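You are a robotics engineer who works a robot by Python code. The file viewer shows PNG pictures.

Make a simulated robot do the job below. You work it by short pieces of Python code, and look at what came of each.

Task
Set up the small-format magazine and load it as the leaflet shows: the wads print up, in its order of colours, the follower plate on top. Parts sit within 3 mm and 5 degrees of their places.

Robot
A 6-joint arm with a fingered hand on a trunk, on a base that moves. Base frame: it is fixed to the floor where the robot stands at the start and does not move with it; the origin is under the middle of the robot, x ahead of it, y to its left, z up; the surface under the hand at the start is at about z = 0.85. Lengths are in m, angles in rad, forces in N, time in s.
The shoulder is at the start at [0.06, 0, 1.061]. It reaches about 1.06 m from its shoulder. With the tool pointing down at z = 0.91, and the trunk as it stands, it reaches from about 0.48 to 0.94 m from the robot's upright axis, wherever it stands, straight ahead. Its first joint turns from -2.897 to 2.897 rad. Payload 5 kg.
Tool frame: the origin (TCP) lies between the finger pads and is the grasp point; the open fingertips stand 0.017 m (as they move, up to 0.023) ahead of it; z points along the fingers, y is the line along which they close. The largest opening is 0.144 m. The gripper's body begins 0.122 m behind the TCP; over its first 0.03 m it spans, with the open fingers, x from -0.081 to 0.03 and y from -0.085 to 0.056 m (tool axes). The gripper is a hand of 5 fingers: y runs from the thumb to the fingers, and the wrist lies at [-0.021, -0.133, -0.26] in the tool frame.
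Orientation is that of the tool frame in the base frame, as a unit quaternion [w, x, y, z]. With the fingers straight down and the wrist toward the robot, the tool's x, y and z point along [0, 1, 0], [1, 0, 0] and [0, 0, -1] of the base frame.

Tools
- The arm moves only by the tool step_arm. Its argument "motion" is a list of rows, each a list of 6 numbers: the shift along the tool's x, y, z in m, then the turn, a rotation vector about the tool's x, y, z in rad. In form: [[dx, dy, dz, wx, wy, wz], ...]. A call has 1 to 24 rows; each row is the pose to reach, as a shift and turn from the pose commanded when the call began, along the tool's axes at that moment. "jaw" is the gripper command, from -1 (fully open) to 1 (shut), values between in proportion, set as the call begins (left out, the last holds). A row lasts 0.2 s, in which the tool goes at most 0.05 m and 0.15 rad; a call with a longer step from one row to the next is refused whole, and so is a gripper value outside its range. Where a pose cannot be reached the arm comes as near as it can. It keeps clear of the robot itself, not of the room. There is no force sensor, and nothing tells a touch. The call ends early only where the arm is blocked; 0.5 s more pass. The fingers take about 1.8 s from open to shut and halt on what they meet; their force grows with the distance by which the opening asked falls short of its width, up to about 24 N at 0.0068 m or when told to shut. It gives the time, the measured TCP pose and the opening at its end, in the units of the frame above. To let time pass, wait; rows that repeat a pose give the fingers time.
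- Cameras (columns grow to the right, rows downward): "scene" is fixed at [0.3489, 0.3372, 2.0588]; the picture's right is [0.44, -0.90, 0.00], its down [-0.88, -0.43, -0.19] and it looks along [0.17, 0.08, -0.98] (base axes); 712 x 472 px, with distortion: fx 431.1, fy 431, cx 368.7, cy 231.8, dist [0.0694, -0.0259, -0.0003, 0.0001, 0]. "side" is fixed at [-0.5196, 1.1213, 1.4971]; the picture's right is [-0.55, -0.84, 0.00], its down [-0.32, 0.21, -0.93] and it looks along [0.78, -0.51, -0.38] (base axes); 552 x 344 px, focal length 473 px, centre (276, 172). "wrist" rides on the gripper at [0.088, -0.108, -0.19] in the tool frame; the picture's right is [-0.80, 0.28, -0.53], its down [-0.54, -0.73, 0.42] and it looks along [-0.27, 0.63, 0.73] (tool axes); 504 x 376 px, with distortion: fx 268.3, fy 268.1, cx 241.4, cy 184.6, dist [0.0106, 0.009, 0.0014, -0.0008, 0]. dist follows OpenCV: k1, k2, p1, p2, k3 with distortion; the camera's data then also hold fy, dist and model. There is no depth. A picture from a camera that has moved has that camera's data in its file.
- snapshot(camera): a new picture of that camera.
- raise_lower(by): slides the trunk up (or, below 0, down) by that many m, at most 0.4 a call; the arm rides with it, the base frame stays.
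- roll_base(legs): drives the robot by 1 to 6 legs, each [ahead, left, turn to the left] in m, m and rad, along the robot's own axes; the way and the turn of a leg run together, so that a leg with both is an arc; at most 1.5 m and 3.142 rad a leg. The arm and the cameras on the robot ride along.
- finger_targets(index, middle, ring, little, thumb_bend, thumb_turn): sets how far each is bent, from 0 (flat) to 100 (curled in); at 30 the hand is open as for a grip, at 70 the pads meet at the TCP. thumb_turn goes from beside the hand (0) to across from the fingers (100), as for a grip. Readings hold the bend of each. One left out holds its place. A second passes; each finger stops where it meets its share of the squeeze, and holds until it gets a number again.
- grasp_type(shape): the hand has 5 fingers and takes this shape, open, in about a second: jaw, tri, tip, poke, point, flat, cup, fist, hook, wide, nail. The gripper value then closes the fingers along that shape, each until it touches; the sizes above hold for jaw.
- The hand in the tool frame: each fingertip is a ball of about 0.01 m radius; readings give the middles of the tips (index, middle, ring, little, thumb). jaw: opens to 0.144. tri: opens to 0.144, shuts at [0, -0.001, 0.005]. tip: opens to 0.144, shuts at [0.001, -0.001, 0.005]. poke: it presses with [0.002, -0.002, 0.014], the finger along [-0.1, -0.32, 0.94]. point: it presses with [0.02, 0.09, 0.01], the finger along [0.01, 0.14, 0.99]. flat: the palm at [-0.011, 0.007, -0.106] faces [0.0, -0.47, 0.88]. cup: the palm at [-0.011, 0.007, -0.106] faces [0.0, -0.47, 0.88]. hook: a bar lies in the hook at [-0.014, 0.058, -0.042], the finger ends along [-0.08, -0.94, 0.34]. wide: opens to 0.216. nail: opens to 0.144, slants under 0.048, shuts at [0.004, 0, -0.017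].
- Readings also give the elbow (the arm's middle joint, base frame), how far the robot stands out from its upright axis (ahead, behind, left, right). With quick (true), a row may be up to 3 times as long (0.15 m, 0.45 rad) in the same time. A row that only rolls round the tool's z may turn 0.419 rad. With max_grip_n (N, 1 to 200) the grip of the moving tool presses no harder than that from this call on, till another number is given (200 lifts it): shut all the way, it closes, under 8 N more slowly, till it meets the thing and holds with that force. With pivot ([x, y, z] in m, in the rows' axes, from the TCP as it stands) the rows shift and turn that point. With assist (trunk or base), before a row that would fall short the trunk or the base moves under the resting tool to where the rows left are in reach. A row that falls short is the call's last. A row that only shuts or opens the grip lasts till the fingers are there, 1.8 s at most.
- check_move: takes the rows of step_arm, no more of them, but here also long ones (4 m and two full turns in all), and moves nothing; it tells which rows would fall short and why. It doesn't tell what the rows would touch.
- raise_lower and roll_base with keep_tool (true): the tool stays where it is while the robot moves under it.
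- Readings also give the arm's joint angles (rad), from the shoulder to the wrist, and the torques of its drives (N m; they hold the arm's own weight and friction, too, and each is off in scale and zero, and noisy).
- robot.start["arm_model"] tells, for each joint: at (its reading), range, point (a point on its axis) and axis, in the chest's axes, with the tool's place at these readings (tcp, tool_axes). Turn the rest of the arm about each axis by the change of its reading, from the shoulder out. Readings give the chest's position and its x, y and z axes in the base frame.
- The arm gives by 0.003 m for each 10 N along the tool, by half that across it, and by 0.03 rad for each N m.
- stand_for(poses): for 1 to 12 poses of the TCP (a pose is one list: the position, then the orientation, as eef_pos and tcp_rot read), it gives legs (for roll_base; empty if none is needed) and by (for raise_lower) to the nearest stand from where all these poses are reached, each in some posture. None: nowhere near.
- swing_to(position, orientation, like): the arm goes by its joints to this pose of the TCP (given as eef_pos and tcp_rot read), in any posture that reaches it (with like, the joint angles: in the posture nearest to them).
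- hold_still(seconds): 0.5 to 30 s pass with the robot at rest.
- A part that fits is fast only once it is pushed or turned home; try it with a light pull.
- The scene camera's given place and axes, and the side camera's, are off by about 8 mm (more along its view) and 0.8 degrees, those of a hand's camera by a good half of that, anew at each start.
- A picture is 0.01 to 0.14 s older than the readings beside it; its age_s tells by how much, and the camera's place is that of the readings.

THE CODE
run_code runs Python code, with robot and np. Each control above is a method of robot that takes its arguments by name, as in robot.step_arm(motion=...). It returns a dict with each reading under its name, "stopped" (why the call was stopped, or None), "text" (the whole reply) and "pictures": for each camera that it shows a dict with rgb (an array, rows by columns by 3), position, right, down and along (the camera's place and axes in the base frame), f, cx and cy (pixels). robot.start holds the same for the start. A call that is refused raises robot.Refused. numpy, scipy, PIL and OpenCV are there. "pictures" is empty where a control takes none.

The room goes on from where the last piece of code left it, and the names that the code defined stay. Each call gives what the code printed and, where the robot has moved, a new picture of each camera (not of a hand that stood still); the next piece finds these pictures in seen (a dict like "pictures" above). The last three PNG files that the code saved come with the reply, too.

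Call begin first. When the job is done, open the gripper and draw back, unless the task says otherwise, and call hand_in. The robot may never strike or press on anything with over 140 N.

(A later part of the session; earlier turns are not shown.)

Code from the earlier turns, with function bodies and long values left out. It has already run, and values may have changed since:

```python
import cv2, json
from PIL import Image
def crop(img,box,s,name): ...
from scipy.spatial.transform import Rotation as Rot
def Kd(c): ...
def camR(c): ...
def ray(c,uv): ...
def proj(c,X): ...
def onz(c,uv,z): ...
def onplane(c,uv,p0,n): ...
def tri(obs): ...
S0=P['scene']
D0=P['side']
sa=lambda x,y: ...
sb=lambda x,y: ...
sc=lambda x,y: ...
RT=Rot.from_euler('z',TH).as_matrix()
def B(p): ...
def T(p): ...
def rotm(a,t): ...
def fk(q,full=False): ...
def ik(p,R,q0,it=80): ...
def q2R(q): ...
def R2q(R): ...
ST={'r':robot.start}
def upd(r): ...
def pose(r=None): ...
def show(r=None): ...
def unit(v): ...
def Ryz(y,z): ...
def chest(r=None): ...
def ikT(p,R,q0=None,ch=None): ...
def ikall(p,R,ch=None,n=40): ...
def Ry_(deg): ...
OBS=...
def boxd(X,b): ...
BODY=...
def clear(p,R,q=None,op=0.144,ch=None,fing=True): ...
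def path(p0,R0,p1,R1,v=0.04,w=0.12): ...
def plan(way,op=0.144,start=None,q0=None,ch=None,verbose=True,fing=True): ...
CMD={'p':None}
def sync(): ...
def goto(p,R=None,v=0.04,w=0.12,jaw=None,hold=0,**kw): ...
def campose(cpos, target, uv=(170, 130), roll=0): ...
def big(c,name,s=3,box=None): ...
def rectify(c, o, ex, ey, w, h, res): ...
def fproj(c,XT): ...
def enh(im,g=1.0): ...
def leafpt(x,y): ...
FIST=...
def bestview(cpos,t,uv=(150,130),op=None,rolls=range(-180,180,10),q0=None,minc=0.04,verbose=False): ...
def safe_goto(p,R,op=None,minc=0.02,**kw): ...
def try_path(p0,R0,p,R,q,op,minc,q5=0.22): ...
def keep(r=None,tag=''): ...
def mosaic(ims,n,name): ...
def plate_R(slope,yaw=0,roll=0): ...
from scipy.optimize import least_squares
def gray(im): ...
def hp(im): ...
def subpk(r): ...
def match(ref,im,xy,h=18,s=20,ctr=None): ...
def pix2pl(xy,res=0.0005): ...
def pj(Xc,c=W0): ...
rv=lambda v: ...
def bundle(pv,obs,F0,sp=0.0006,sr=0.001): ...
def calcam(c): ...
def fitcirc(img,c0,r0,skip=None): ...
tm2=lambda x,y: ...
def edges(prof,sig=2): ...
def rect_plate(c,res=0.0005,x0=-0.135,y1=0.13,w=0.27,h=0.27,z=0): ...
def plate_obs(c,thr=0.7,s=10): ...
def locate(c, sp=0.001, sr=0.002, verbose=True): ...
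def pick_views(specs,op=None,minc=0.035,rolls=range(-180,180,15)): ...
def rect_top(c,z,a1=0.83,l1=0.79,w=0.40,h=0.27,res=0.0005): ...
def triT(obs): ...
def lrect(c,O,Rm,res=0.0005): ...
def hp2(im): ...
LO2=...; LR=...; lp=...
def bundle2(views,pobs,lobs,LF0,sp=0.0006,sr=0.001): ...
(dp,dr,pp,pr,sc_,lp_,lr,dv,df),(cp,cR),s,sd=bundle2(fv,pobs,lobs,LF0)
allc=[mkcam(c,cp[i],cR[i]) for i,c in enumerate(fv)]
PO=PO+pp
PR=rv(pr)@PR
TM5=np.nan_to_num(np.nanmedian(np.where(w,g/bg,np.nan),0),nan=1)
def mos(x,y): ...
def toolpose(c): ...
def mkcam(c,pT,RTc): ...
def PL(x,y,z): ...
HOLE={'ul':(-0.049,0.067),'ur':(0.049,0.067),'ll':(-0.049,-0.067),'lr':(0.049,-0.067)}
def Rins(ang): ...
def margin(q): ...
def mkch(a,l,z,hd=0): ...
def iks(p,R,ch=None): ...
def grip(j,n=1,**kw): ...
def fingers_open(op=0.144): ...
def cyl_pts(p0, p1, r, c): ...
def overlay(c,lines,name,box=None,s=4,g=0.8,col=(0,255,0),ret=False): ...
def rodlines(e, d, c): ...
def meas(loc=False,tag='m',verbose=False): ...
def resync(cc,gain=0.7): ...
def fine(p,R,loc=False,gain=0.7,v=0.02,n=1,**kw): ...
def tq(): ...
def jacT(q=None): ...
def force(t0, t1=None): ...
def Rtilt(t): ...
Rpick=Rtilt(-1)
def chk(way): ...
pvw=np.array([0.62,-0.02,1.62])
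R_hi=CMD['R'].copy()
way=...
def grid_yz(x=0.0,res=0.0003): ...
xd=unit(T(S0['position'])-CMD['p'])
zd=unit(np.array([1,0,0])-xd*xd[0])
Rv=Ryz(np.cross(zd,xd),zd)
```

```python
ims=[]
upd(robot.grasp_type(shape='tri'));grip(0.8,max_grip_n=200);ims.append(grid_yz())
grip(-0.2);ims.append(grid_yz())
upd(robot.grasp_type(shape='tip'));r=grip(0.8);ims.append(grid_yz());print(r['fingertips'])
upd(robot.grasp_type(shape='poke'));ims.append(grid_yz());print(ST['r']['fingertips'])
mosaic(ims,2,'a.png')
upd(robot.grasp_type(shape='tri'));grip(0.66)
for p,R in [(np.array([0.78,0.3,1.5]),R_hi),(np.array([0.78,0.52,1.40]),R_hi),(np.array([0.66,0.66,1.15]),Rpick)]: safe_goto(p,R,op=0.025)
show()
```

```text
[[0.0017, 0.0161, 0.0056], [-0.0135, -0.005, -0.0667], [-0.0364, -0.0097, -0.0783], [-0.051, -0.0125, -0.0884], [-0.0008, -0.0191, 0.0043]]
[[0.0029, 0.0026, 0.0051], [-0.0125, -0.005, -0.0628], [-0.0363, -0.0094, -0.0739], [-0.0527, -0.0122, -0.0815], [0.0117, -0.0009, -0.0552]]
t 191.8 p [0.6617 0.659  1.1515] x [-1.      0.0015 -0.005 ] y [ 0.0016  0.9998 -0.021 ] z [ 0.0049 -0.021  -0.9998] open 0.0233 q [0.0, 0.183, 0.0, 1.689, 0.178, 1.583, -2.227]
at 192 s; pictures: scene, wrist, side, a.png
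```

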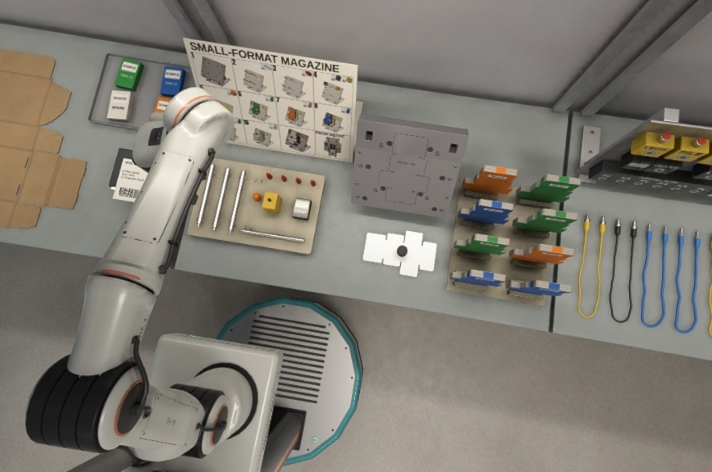

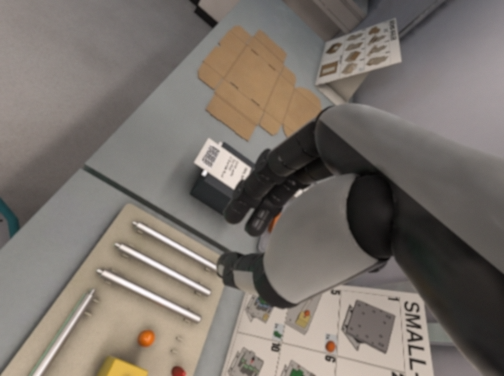

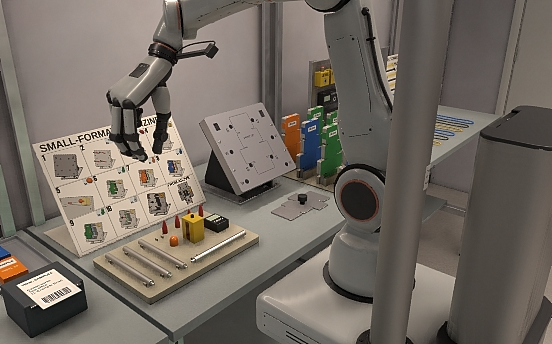

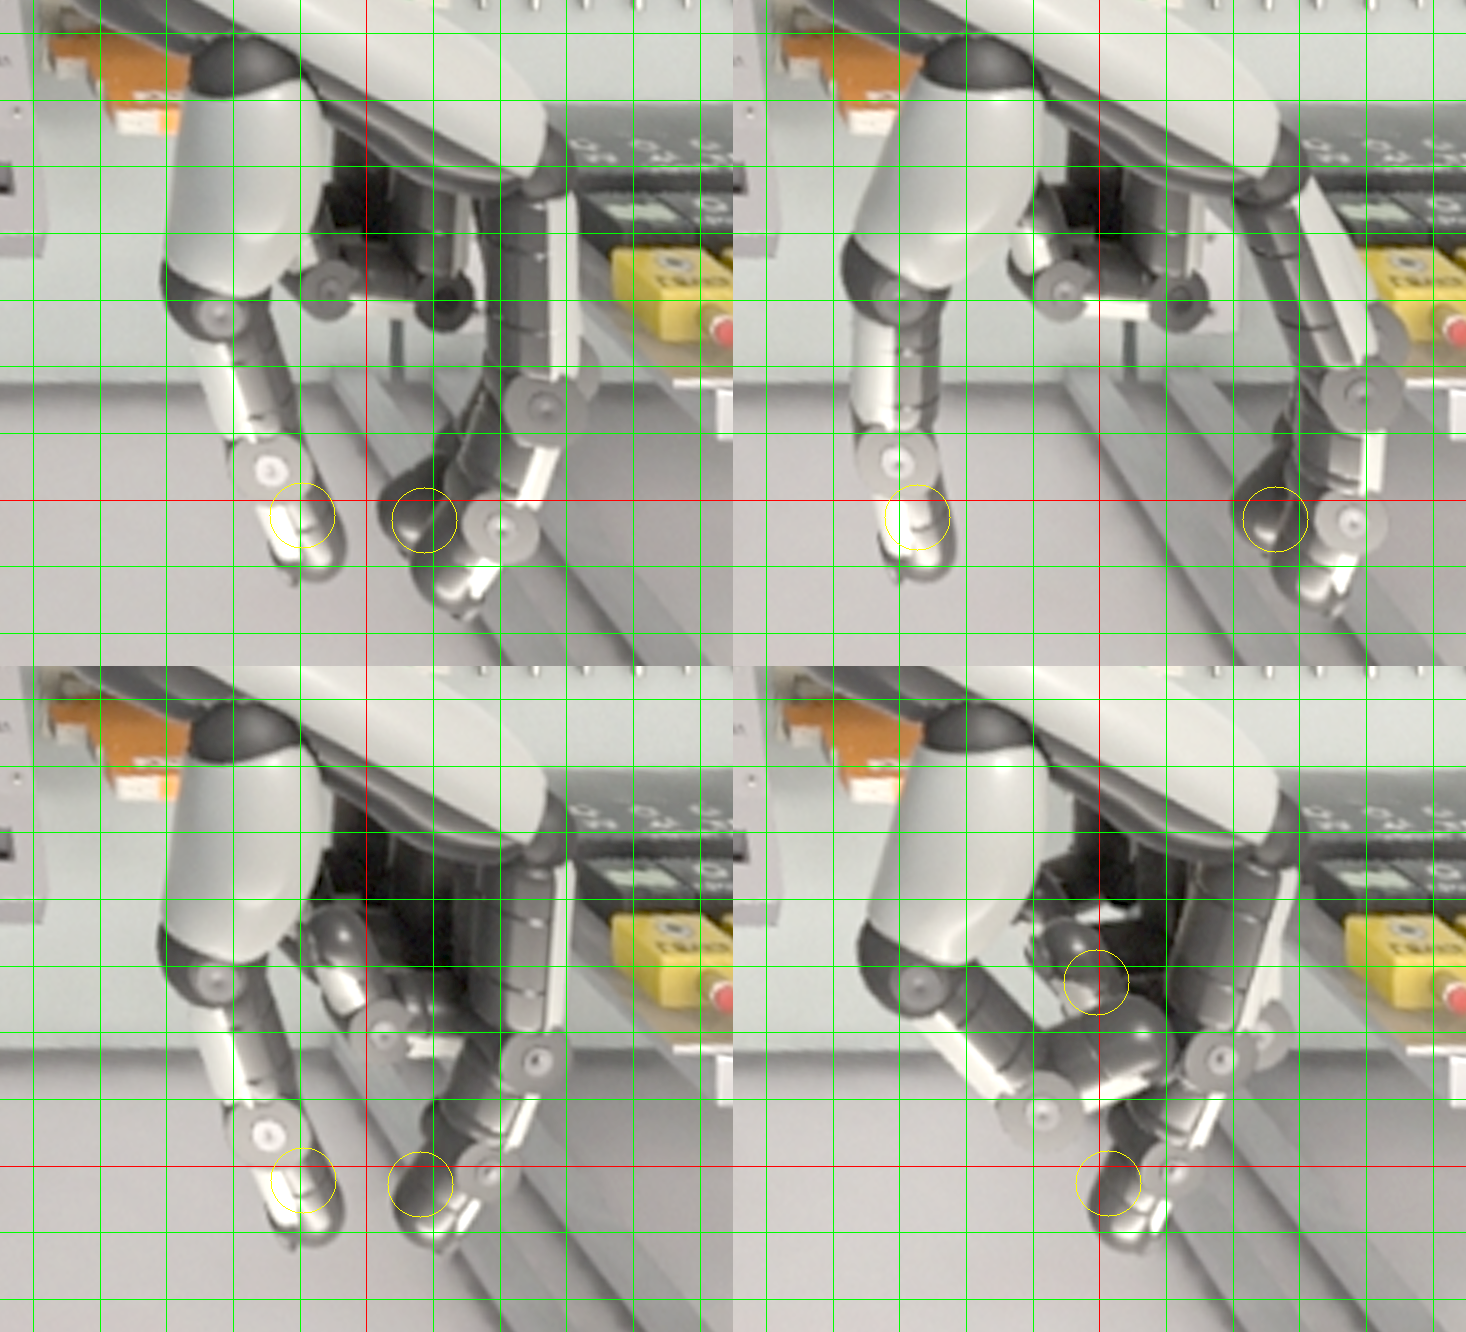

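```python
def fingers_open(op=0.144):
    if op is None:return FIST
    h=op/2+0.01
    return np.array([[0.012,h,0.005,0.0105],[-0.012,h,0.005,0.0105],[0,-h,0.004,0.0115],
      [0.012,h*0.9+0.016,-0.012,0.011],[-0.012,h*0.9+0.016,-0.012,0.011],[0.011,h*0.65+0.036,-0.044,0.013],[-0.013,h*0.65+0.036,-0.044,0.013],[0.01,h*0.3+0.04,-0.078,0.013],[-0.013,h*0.3+0.04,-0.078,0.013],
      [0,-h*0.85-0.018,-0.019,0.013],[0,-h*0.7-0.028,-0.042,0.013],[0,-h*0.5-0.039,-0.065,0.016],[0,-h*0.25-0.038,-0.1,0.022],
      [-0.037,0.035,-0.055,0.013],[-0.058,0.028,-0.07,0.013],[-0.036,-0.002,-0.06,0.013],[-0.054,-0.005,-0.072,0.013]])
safe_goto([0.712,0.731,0.93],Rpick,op=0.025,minc=0.01)
cc=fine(np.array([0.712,0.731,0.90]),Rpick)
goto([0.712,0.731,0.887],v=0.008,hold=1)
r=grip(1.0,max_grip_n=10);print(r['opening'],np.array(r['fingertips'])[[0,1,4]].tolist());t0_=tq()
goto([0.690,0.731,0.887],v=0.006,hold=1);c=meas();print(c['tp'],force(t0_),c['tips'][[0,1,4]].tolist())
overlay(c,rodlines(np.array([0.747,0.731,0.8775]),np.array([-1.,0,0]),c),'a.png',(90,130,380,340),5)
```

```text
fine err [-0.44 -0.73 -1.03] [-0.21 -0.14 -0.15]
0.006 [[0.012, 0.015, 0.006], [-0.0122, 0.0151, 0.0059], [0.0002, -0.015, 0.0043]]
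[0.6915 0.7305 0.8882] [ 0.8691 -2.0164  2.1393] [[0.0116, 0.0141, 0.0057], [-0.012, 0.0139, 0.0066], [0.0002, -0.015, 0.0043]]
at 198 s; pictures: scene, wrist, side, a.png
```

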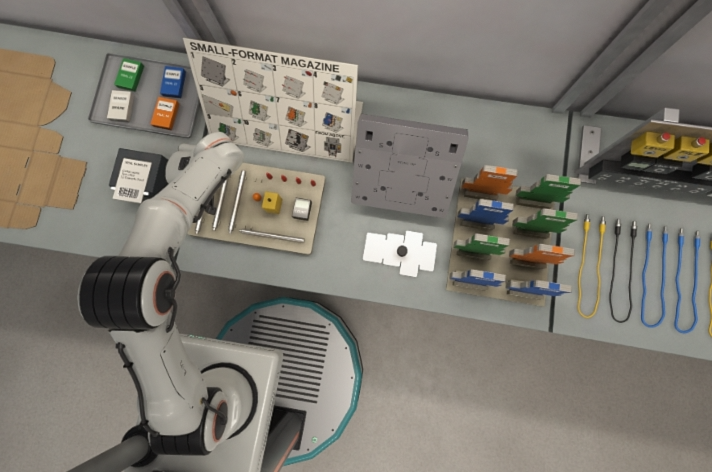

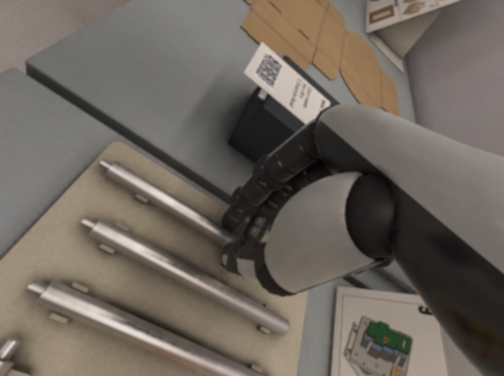

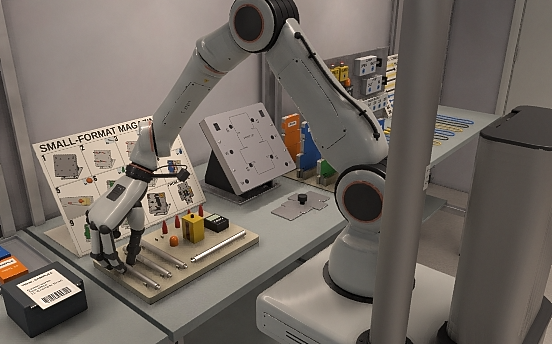

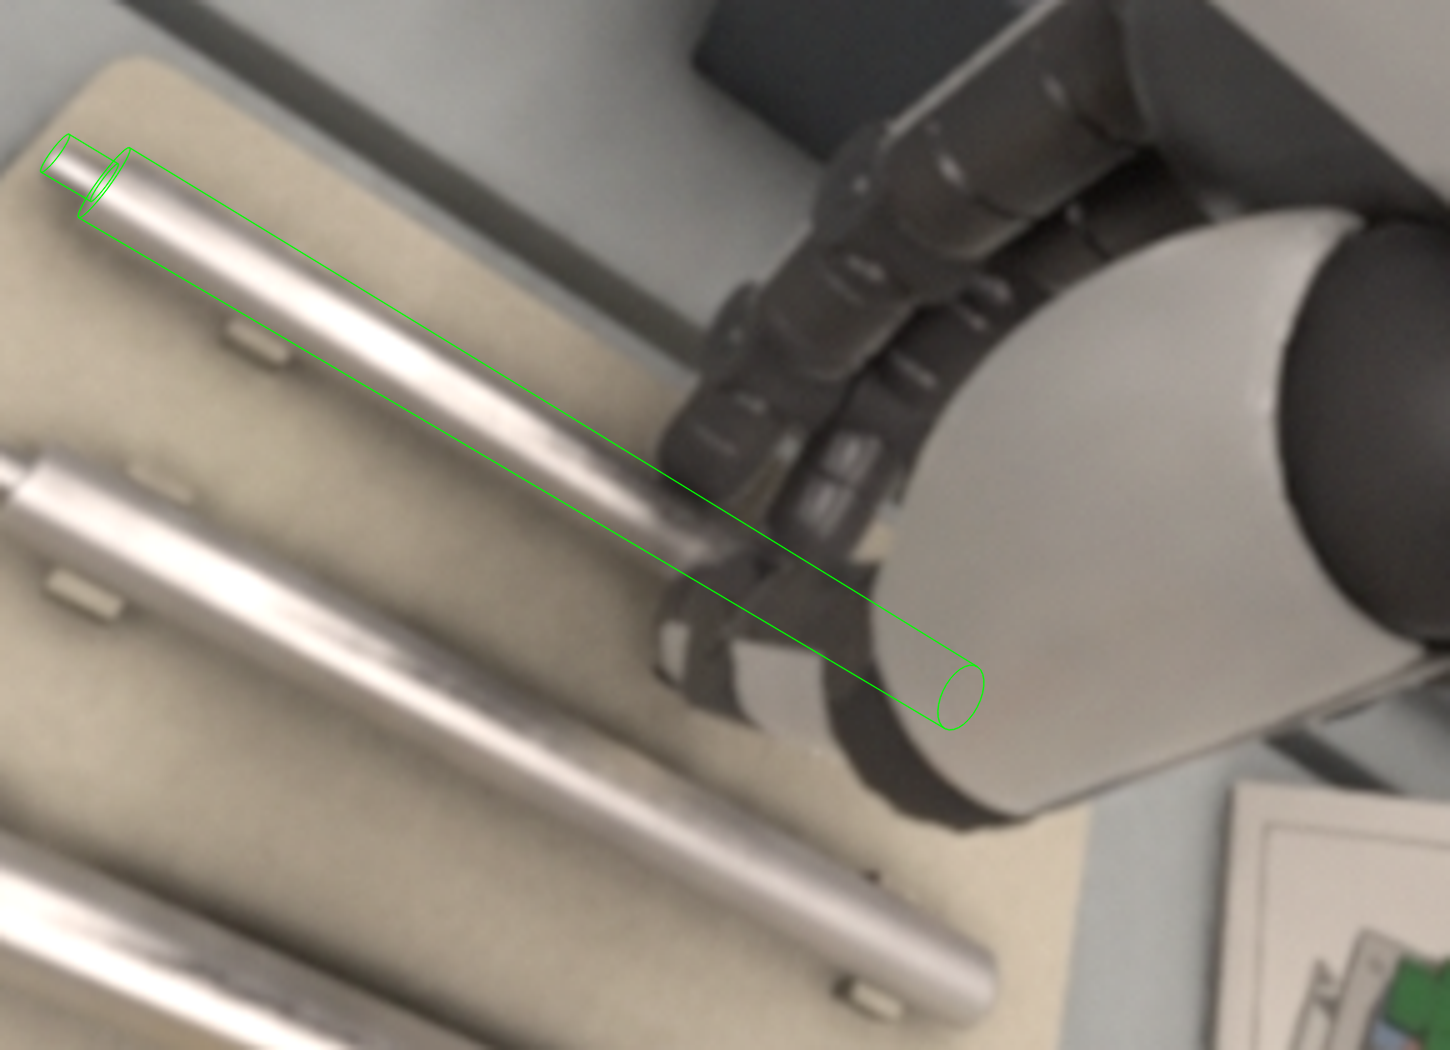

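```python
goto([0.634,0.731,0.887],v=0.008,hold=1)
grip(0.66);goto([0.634,0.731,0.891]);goto([0.652,0.731,0.891],v=0.01);goto([0.652,0.731,0.887],hold=1)
r=grip(1.0,max_grip_n=10);print(r['opening'])
goto([0.636,0.731,0.887],v=0.006,hold=1)
grip(0.66);goto([0.636,0.731,0.92],v=0.015);goto([0.56,0.731,0.94],hold=1);c=meas()
Image.fromarray(enh(rect_top(c,0.8775,a1=0.72,l1=0.80,w=0.2,h=0.27,res=0.00025),0.8)).save('a.png')
Image.fromarray(enh(rect_top(c,0.8712,a1=0.72,l1=0.80,w=0.2,h=0.27,res=0.00025),0.8)).save('b.png')
```

```text
0.0063
at 210 s; pictures: scene, wrist, side, a.png, b.png
```

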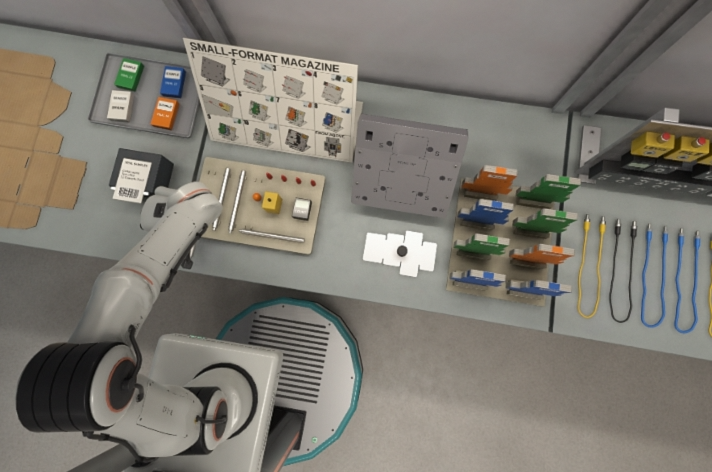

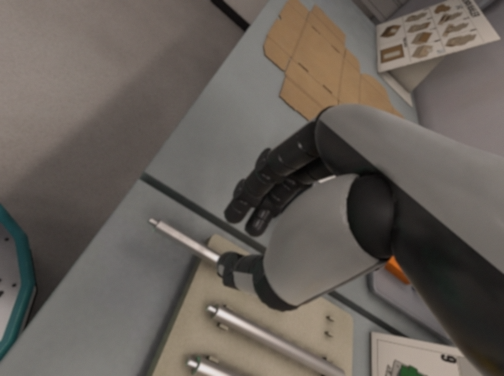

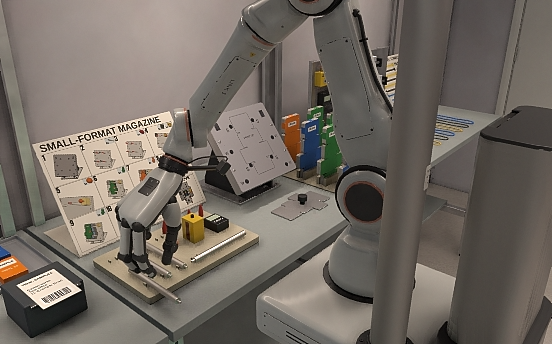

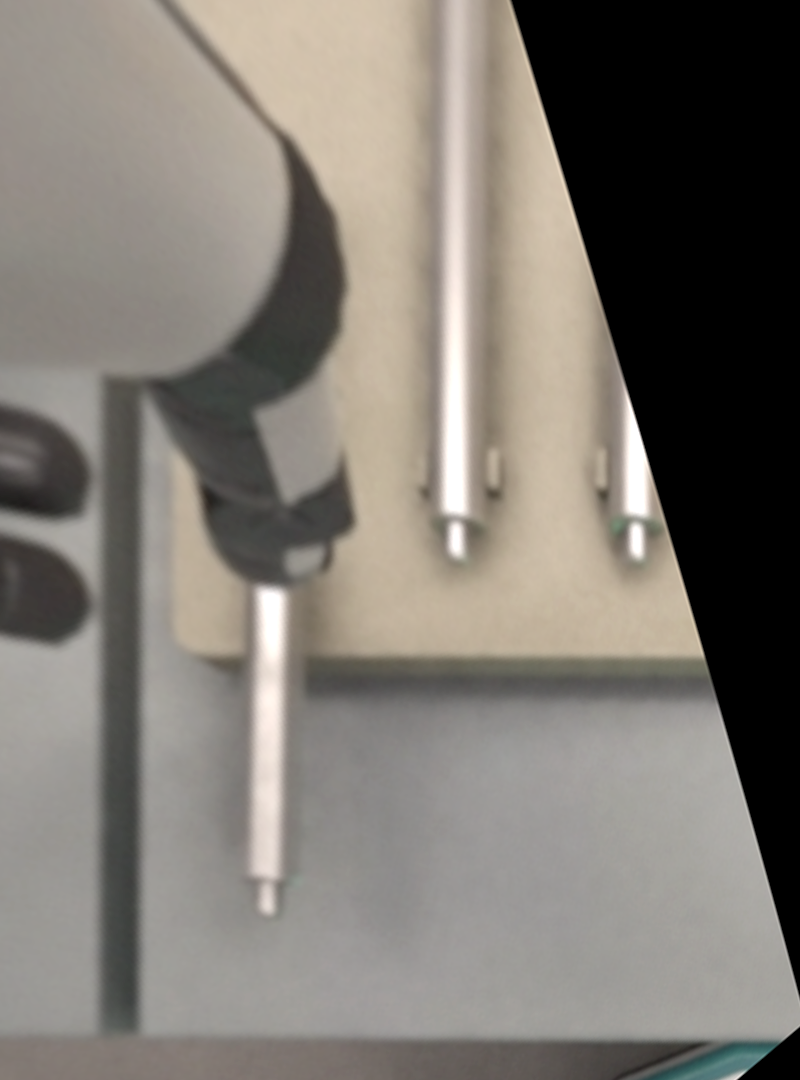

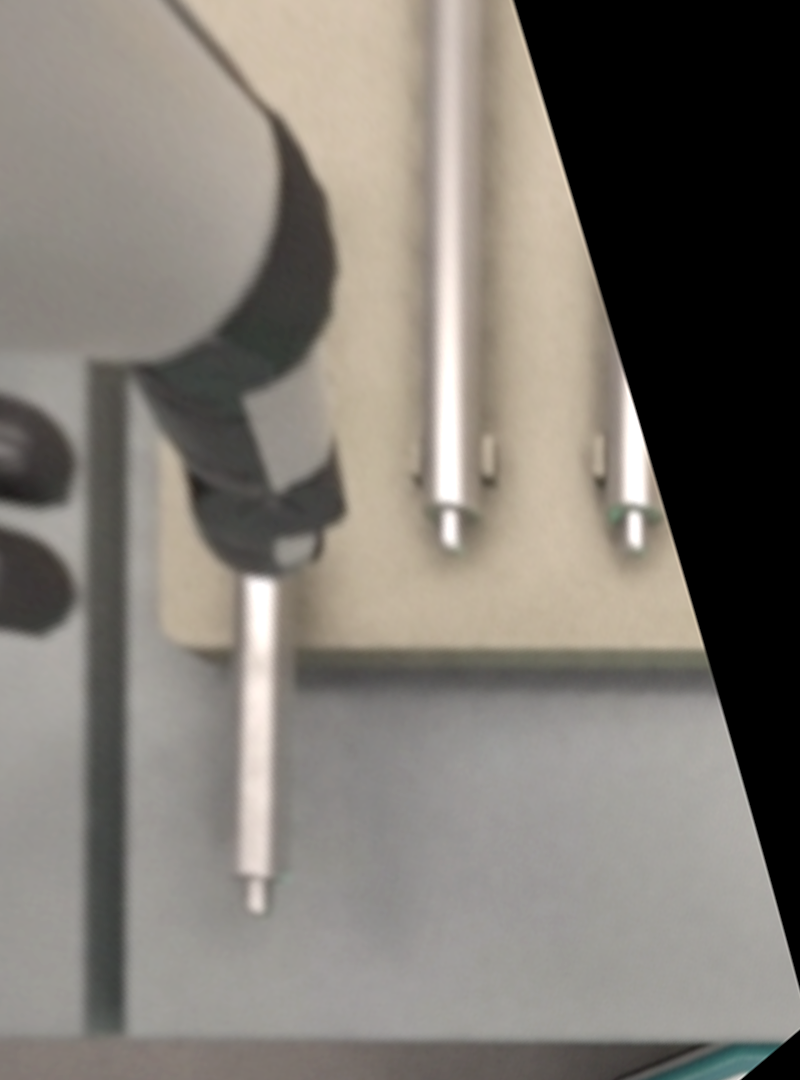

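```python
pg=np.array([0.5345,0.732,0.8812])
cc=fine(pg+[0,0,0.022],Rpick)
goto(pg,v=0.008,hold=1);c=meas();print(c['tp'])
r=grip(1.0,max_grip_n=200);print(r['opening'],np.array(r['fingertips'])[[0,1,4]].tolist())
c0=meas();print(c0['tp']);t0_=tq()
dR=unit([-1,0.015,0]);eR=np.array([0.4915,0.733,0.878])-dR*0.183
e0=c0['tR'].T@(eR-c0['tp']);d0=c0['tR'].T@dR;print(e0,d0)
bx=(170,170,400,340)
ims=[overlay(c0,rodlines(c0['tp']+c0['tR']@e0,c0['tR']@d0,c0),'a.png',bx,3.5,ret=True)]
for z in (0.885,0.890,0.896):
    goto([pg[0],pg[1],z],hold=1);c=meas();print(c['tp'],ST['r']['opening'],c['tips'][[0,1,4]].tolist())
    ims.append(overlay(c,rodlines(c['tp']+c['tR']@e0,c['tR']@d0,c),'a.png',bx,3.5,ret=True))
mosaic(ims,2,'a.png')
s=robot.snapshot(camera='side')['pictures']['side'];crop(s['rgb'],(80,190,240,330),7,'b.png')
```

```text
fine err [ 0.01 -0.59 -0.05] [-0.19 -0.1  -0.22]
[0.5344 0.7318 0.8802]
0.0078 [[0.0126, 0.0115, 0.006], [-0.0116, 0.0132, 0.0057], [0.0005, -0.0175, 0.0034]]
[0.5343 0.7316 0.8804]
[-0.1402 -0.0007  0.0027] [ 0.9999  0.0112 -0.0024]
[0.5344 0.7313 0.8848] 0.0067 [[0.0132, 0.011, 0.0057], [-0.0116, 0.0132, 0.0057], [0.0005, -0.0175, 0.0034]]
[0.535  0.7318 0.8897] 0.0066 [[0.0132, 0.011, 0.0057], [-0.0116, 0.0132, 0.0057], [0.0005, -0.0175, 0.0034]]
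[0.5343 0.7316 0.8962] 0.0066 [[0.0132, 0.011, 0.0057], [-0.0116, 0.0132, 0.0057], [0.0005, -0.0175, 0.0034]]
at 216 s; pictures: scene, wrist, side, a.png, b.png
```

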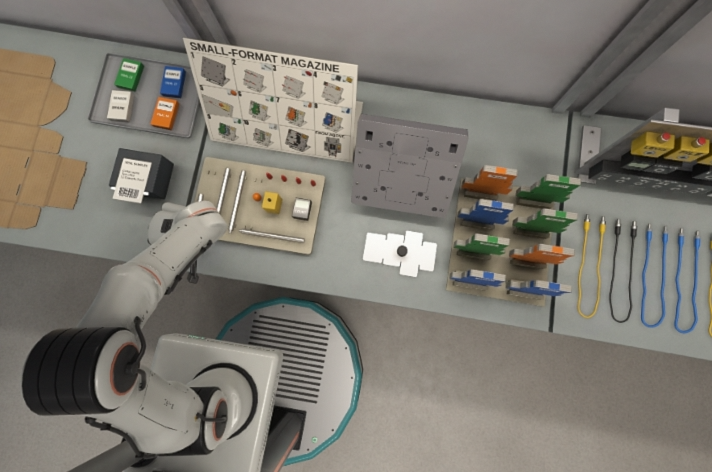

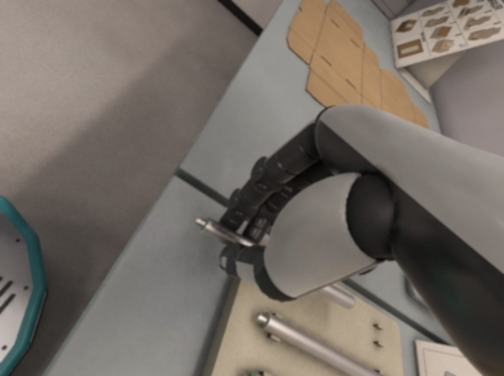

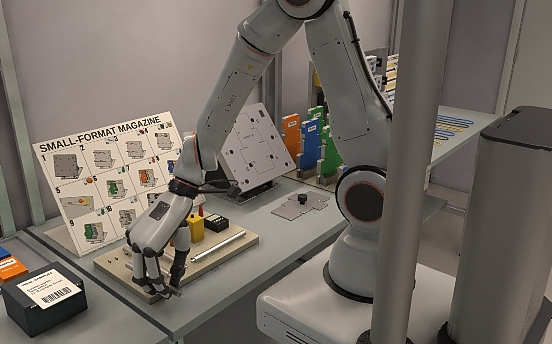

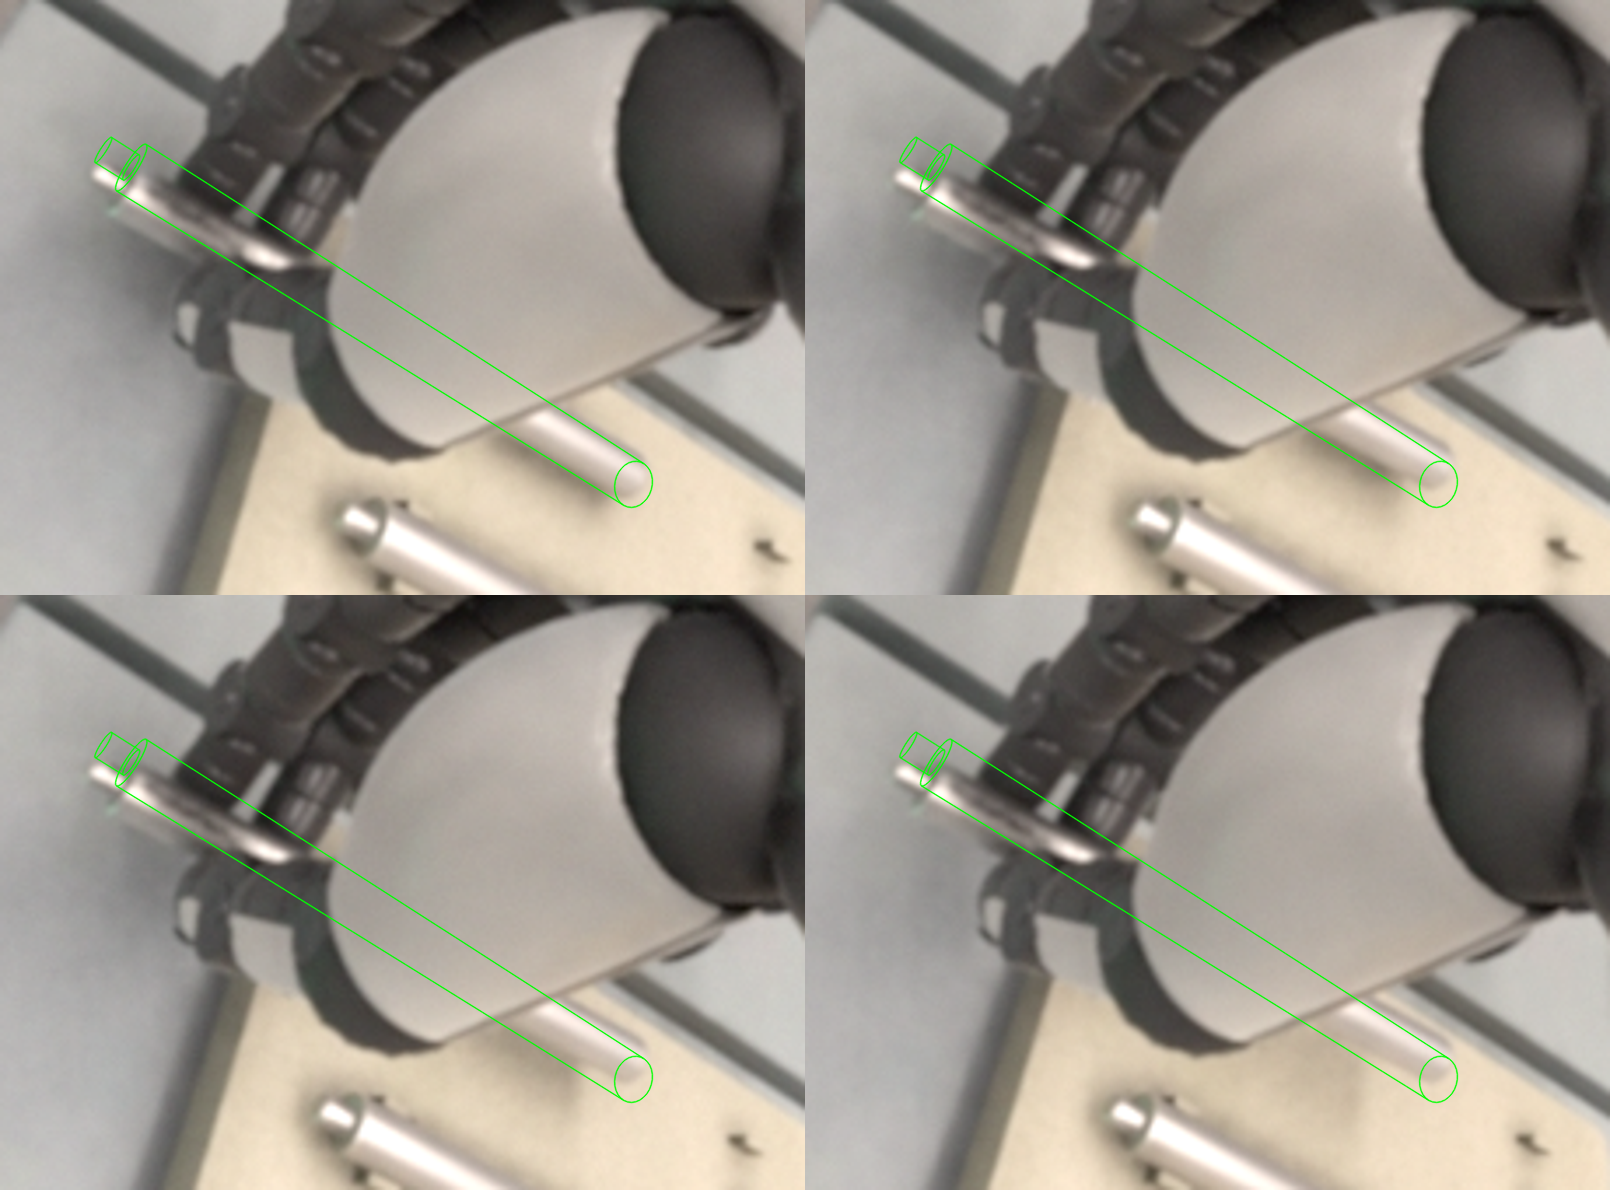

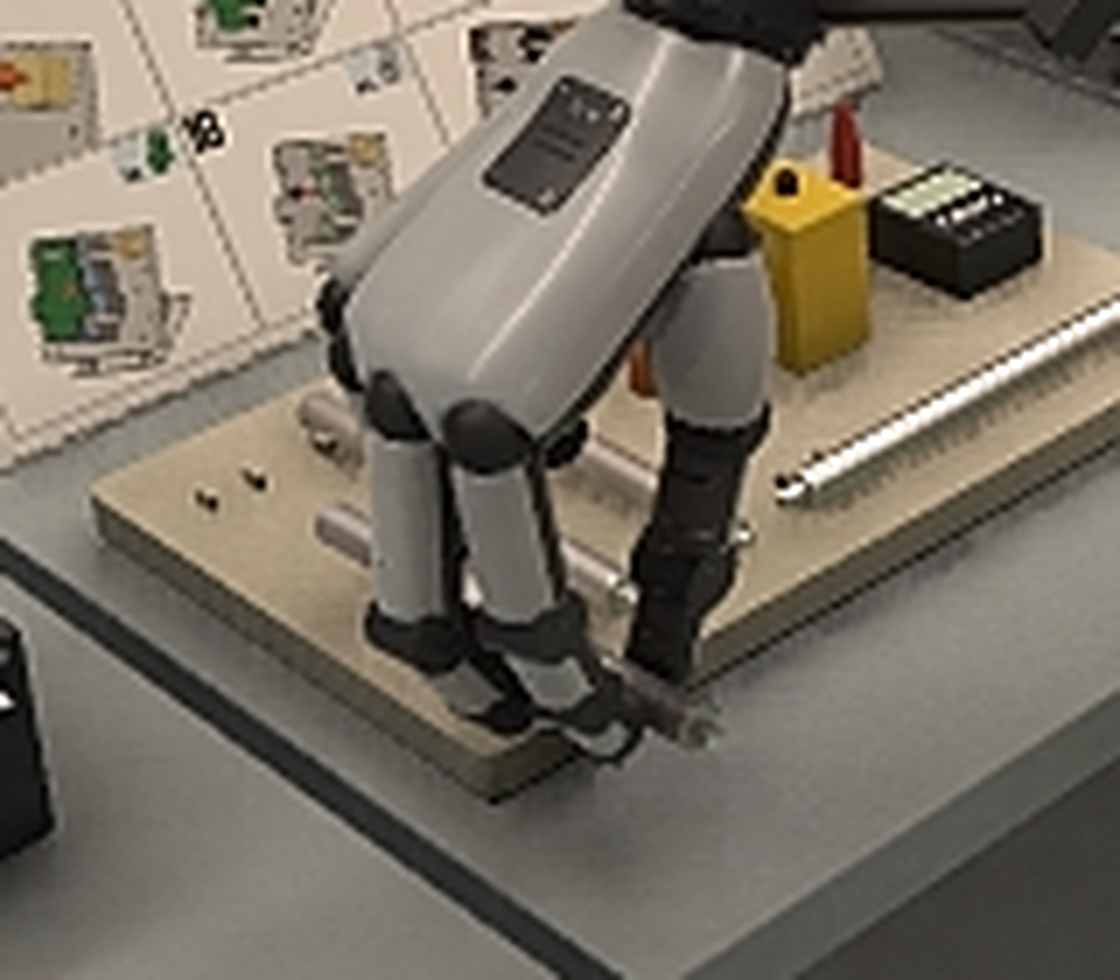

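```python
LO3=LO2+lp_;LR3=rv(lr)@LR
LI=[lrect(c,LO3,LR3) for c in allc]
acc=np.zeros(LI[0][1].shape);wt=np.zeros_like(acc)
for (im,m),c in zip(LI,allc):
    m=cv2.erode(m.astype(np.uint8),np.ones((31,31)))>0
    if m.sum()==0:continue
    g=np.log(gray(im)+10);g=g-cv2.GaussianBlur(g*m,(0,0),25)/np.maximum(cv2.GaussianBlur(m*1.0,(0,0),25),1e-3)
    acc+=g*m;wt+=m
LT=(acc/np.maximum(wt,1)).astype(np.float32)
def bp(g,s1,s2): return cv2.GaussianBlur(g,(0,0),s1)-cv2.GaussianBlur(g,(0,0),s2)
def calib_fixed(c0,extra=[]):
    c=dict(c0);p0=T(c0['position']);R0=RT.T@camR(c0);x=np.zeros(6)
    for it in range(3):
        X=[];U=[];s_=40 if it==0 else 8
        im=bp(np.log(gray(rect_plate(c))+10),1.5,12);ref=bp(np.log(TM5*130+10).astype(np.float32),3.5,12)
        for hx,hy in [(-55,64),(55,64),(-55,-70),(55,-70),(-100,-8),(100,-8),(0,20),(-101,79),(101,79)]:
            f=(int((hx+135)/0.5),int((130-hy)/0.5));m,xy=match(ref,im,f,h=34,s=s_)
            if m>0.75:X.append(PO+PR@pix2pl(f));U.append(fproj(c,PO+PR@pix2pl(xy))[0])
        n1=len(X)
        im=bp(np.log(gray(rectify(c,LO3+LR3@[-0.02,0.02,0],LR3[:,0],-LR3[:,1],0.46,0.34,0.0005))+10),1.5,14);ref=bp(LT,3.5,14)
        for y in range(150,600,100):
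            for xx in range(130,850,100):
                if wt[y-60:y+61,xx-60:xx+61].min()<1:continue
                m,xy=match(ref,im,(xx,y),h=55,s=s_)
                if m>0.8:X.append(LO3+LR3@lp((xx,y)));U.append(fproj(c,LO3+LR3@lp(xy))[0])
        n2=len(X)
        for a,b in extra:X.append(a);U.append(b)
        X=np.array(X);U=np.array(U);w=np.r_[np.full(n2,0.15),np.full(len(extra),0.4)][:,None]
        def f(x):
            e=(fproj(mkcam(c0,p0+x[:3],rv(x[3:])@R0),X)-U)/w
            e=e/np.sqrt(np.sqrt(1+(e**2).sum(1,keepdims=True)/4))
            return np.r_[e.ravel(),x[:3]/0.01,x[3:]/0.014]
        s=least_squares(f,x,x_scale=1e-3);x=s.x;c=mkcam(c0,p0+x[:3],rv(x[3:])@R0)
        print(n1,n2,x[:3]*1000,np.degrees(x[3:]),np.sqrt(np.mean((fproj(c,X)-U)[:n2]**2)),np.round((fproj(c,X)-U)[n2:],1).tolist())
    return c
SC=calib_fixed(S0,[(np.array([0.6783,0.5355,0.9388]),sa(497,850)),(np.array([0.7007,0.5521,0.931]),sa(474,809)),(np.array([0.6559,0.5521,0.931]),sa(461,889))])
DC=calib_fixed(D0,[(np.array([0.6783,0.5355,0.9388]),sc(689,498)),(np.array([0.7586,0.5647,0.9075]),sc(576,520)),(np.array([0.758,0.439,0.9075]),sc(723,457))])
def fixcam(name):
    c=dict(SC if name=='scene' else DC);c['rgb']=robot.snapshot(camera=name)['pictures'][name]['rgb'];return c
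```

```text
9 29 [ 4.1083 -6.7878 -2.1513] [0.473  0.9526 0.0932] 0.09040709063390526 [[-0.5, -0.2], [0.4, -0.2], [-0.4, -0.2]]
9 49 [ 4.612  -5.2591 -1.1209] [0.3989 1.     0.0639] 0.06939811793513899 [[-0.4, -0.3], [0.4, -0.3], [-0.3, -0.3]]
9 49 [ 4.5405 -5.2292 -1.1421] [0.3973 0.9963 0.0635] 0.06889072330716094 [[-0.4, -0.3], [0.4, -0.3], [-0.3, -0.3]]
9 47 [-0.9587 -0.7952  1.7508] [-0.1722  0.4722 -0.0697] 0.08284443537954853 [[-0.3, 0.6], [-0.1, 0.3], [-0.5, 0.1]]
9 47 [-0.9807 -0.6674  1.2315] [-0.1784  0.4506 -0.0772] 0.08214839409712828 [[-0.3, 0.5], [-0.1, 0.3], [-0.5, 0.1]]
9 47 [-0.9874 -0.6734  1.2228] [-0.1786  0.4502 -0.0768] 0.08242490455165837 [[-0.3, 0.5], [-0.1, 0.3], [-0.5, 0.1]]
at 216 s; pictures: none, as the robot has not moved
```

```python
HELD={'pts':np.zeros((0,4))}
def clear(p,R,q=None,op=0.144,ch=None,fing=True):
    Sx=np.vstack([BODY,fingers_open(op),HELD['pts']]) if fing else BODY
    X=Sx[:,:3]@R.T+p; rad=Sx[:,3]
    if q is not None:
        c,Rc=ch or chest(); _,ps,_=fk(q,True); ps=ps@Rc.T+c
        arm=np.array([ps[2]+(ps[4]-ps[2])*t for t in np.linspace(0,1,8)]+[ps[1]+(ps[2]-ps[1])*t for t in np.linspace(0,1,5)])
        X=np.vstack([X,arm]);rad=np.r_[rad,np.full(len(arm),0.055)]
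    out={}
    for k,b in OBS.items():
        d=boxd(X,b)-rad;out[k]=(round(float(d.min()),3),int(d.argmin()))
    return out
HELD['pts']=np.array([[x,0,0.003,0.007] for x in np.linspace(-0.135,0.04,8)])
goto([0.535,0.732,1.0],v=0.02)
Ri=Rins(180)
way=[(np.array([0.60,0.62,1.12]),Rpick),(np.array([0.62,0.42,1.17]),Ryz([0,0.5,-0.87],[0,-0.87,-0.5])),(PL(0.0,0.067,0.21),Ri),(PL(0.049,0.067,0.16),Ri),(PL(0.049,0.067,0.11),Ri)]
ok,q=plan(way,op=0.012);print(chk(way)[:400])
```

```text
ik 0.0000 dq 0.06 [ 0.09  0.05  0.    1.93  0.2   1.54 -2.35] {}
ik 0.0000 dq 0.06 [-0.1   0.08  0.    1.81 -0.88  1.56 -1.81] {}
ik 0.0000 dq 0.06 [ 0.14  0.53  0.    1.51 -1.63  1.93 -2.43] {}
ik 0.0000 dq 0.05 [ 0.2   0.69  0.    1.32 -1.63  1.88 -2.45] {'plate': (0.018, 28)}
ik 0.0000 dq 0.07 [ 0.19  0.85  0.    1.14 -1.64  1.91 -2.48] {'plate': (-0.015, 28)}
every row is in reach
fingertips at the last pose, as now bent (base frame): [[0.656, 0.341, 1.141], [0.673, 0.346, 1.124], [0.674, 0.45, 1.125], [0.685, 0.46, 1.115], [0.681, 0.35, 1.155]]
at 218 s; pictures: scene, wrist, side
```

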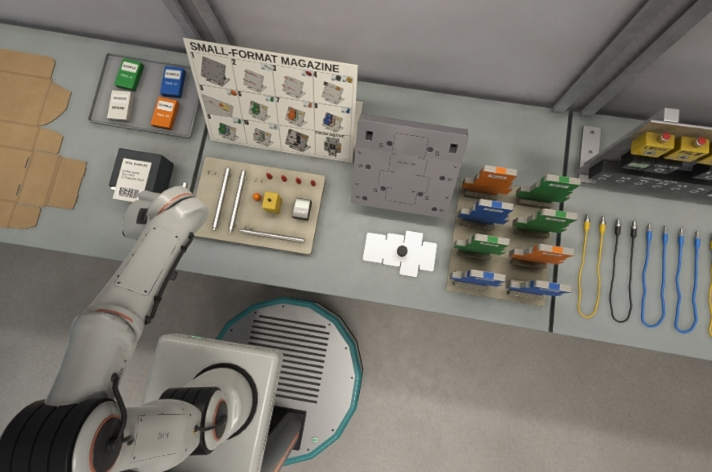

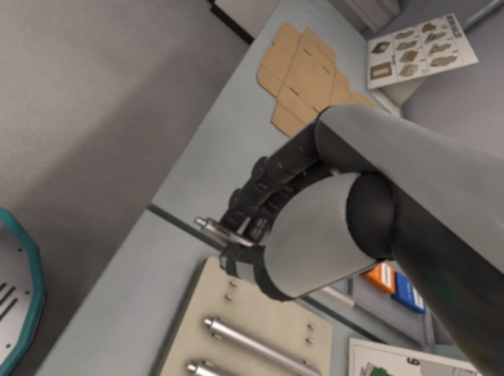

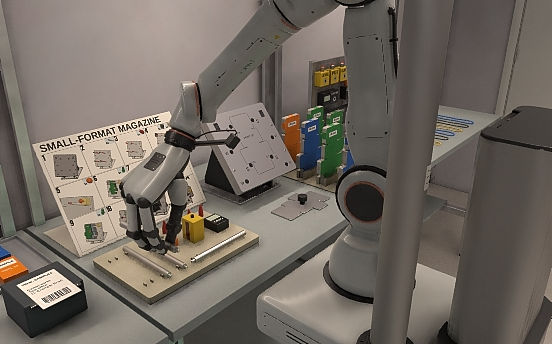

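```python
for p,R in way[:3]: safe_goto(p,R,op=0.012,v=0.025,w=0.07)
safe_goto(PL(0.049,0.067,0.17),Ri,op=0.012,v=0.02,hold=1)
c=meas(True,verbose=True);print(c['tips'][[0,1,4]].tolist())
e0=np.array([-0.140,0.004,0.003]);d0=unit([1,-0.05,0])
def holelines(h=None):
    return [np.array([PL(x+0.007*np.cos(a),y+0.007*np.sin(a),0) for a in np.linspace(0,2*np.pi,30)]) for k,(x,y) in HOLE.items() if h in (None,k)]
def rodview(c,e0,d0,sbox=None):
    e=c['tp']+c['tR']@e0;d=c['tR']@d0
    overlay(c,rodlines(e,d,c)+holelines(),'a.png',(170,170,420,376),6)
    for nm,fn in (('scene','b.png'),('side','c.png')):
        s=fixcam(nm);u=fproj(s,e+d*0.08)[0].astype(int)
        overlay(s,rodlines(e,d,s)+holelines(),fn,(max(0,u[0]-50),max(0,u[1]-50),u[0]+50,u[1]+50),10)
rodview(c,e0,d0)
```

```text
locate n=3 dp [-0.18  0.09 -0.44] dr [ 0.   -0.01 -0.  ] rms 0.07
[[0.0122, 0.0106, 0.0062], [-0.0116, 0.0132, 0.0057], [0.0005, -0.0175, 0.0034]]
at 228 s; pictures: scene, wrist, side, a.png, b.png, c.png
```

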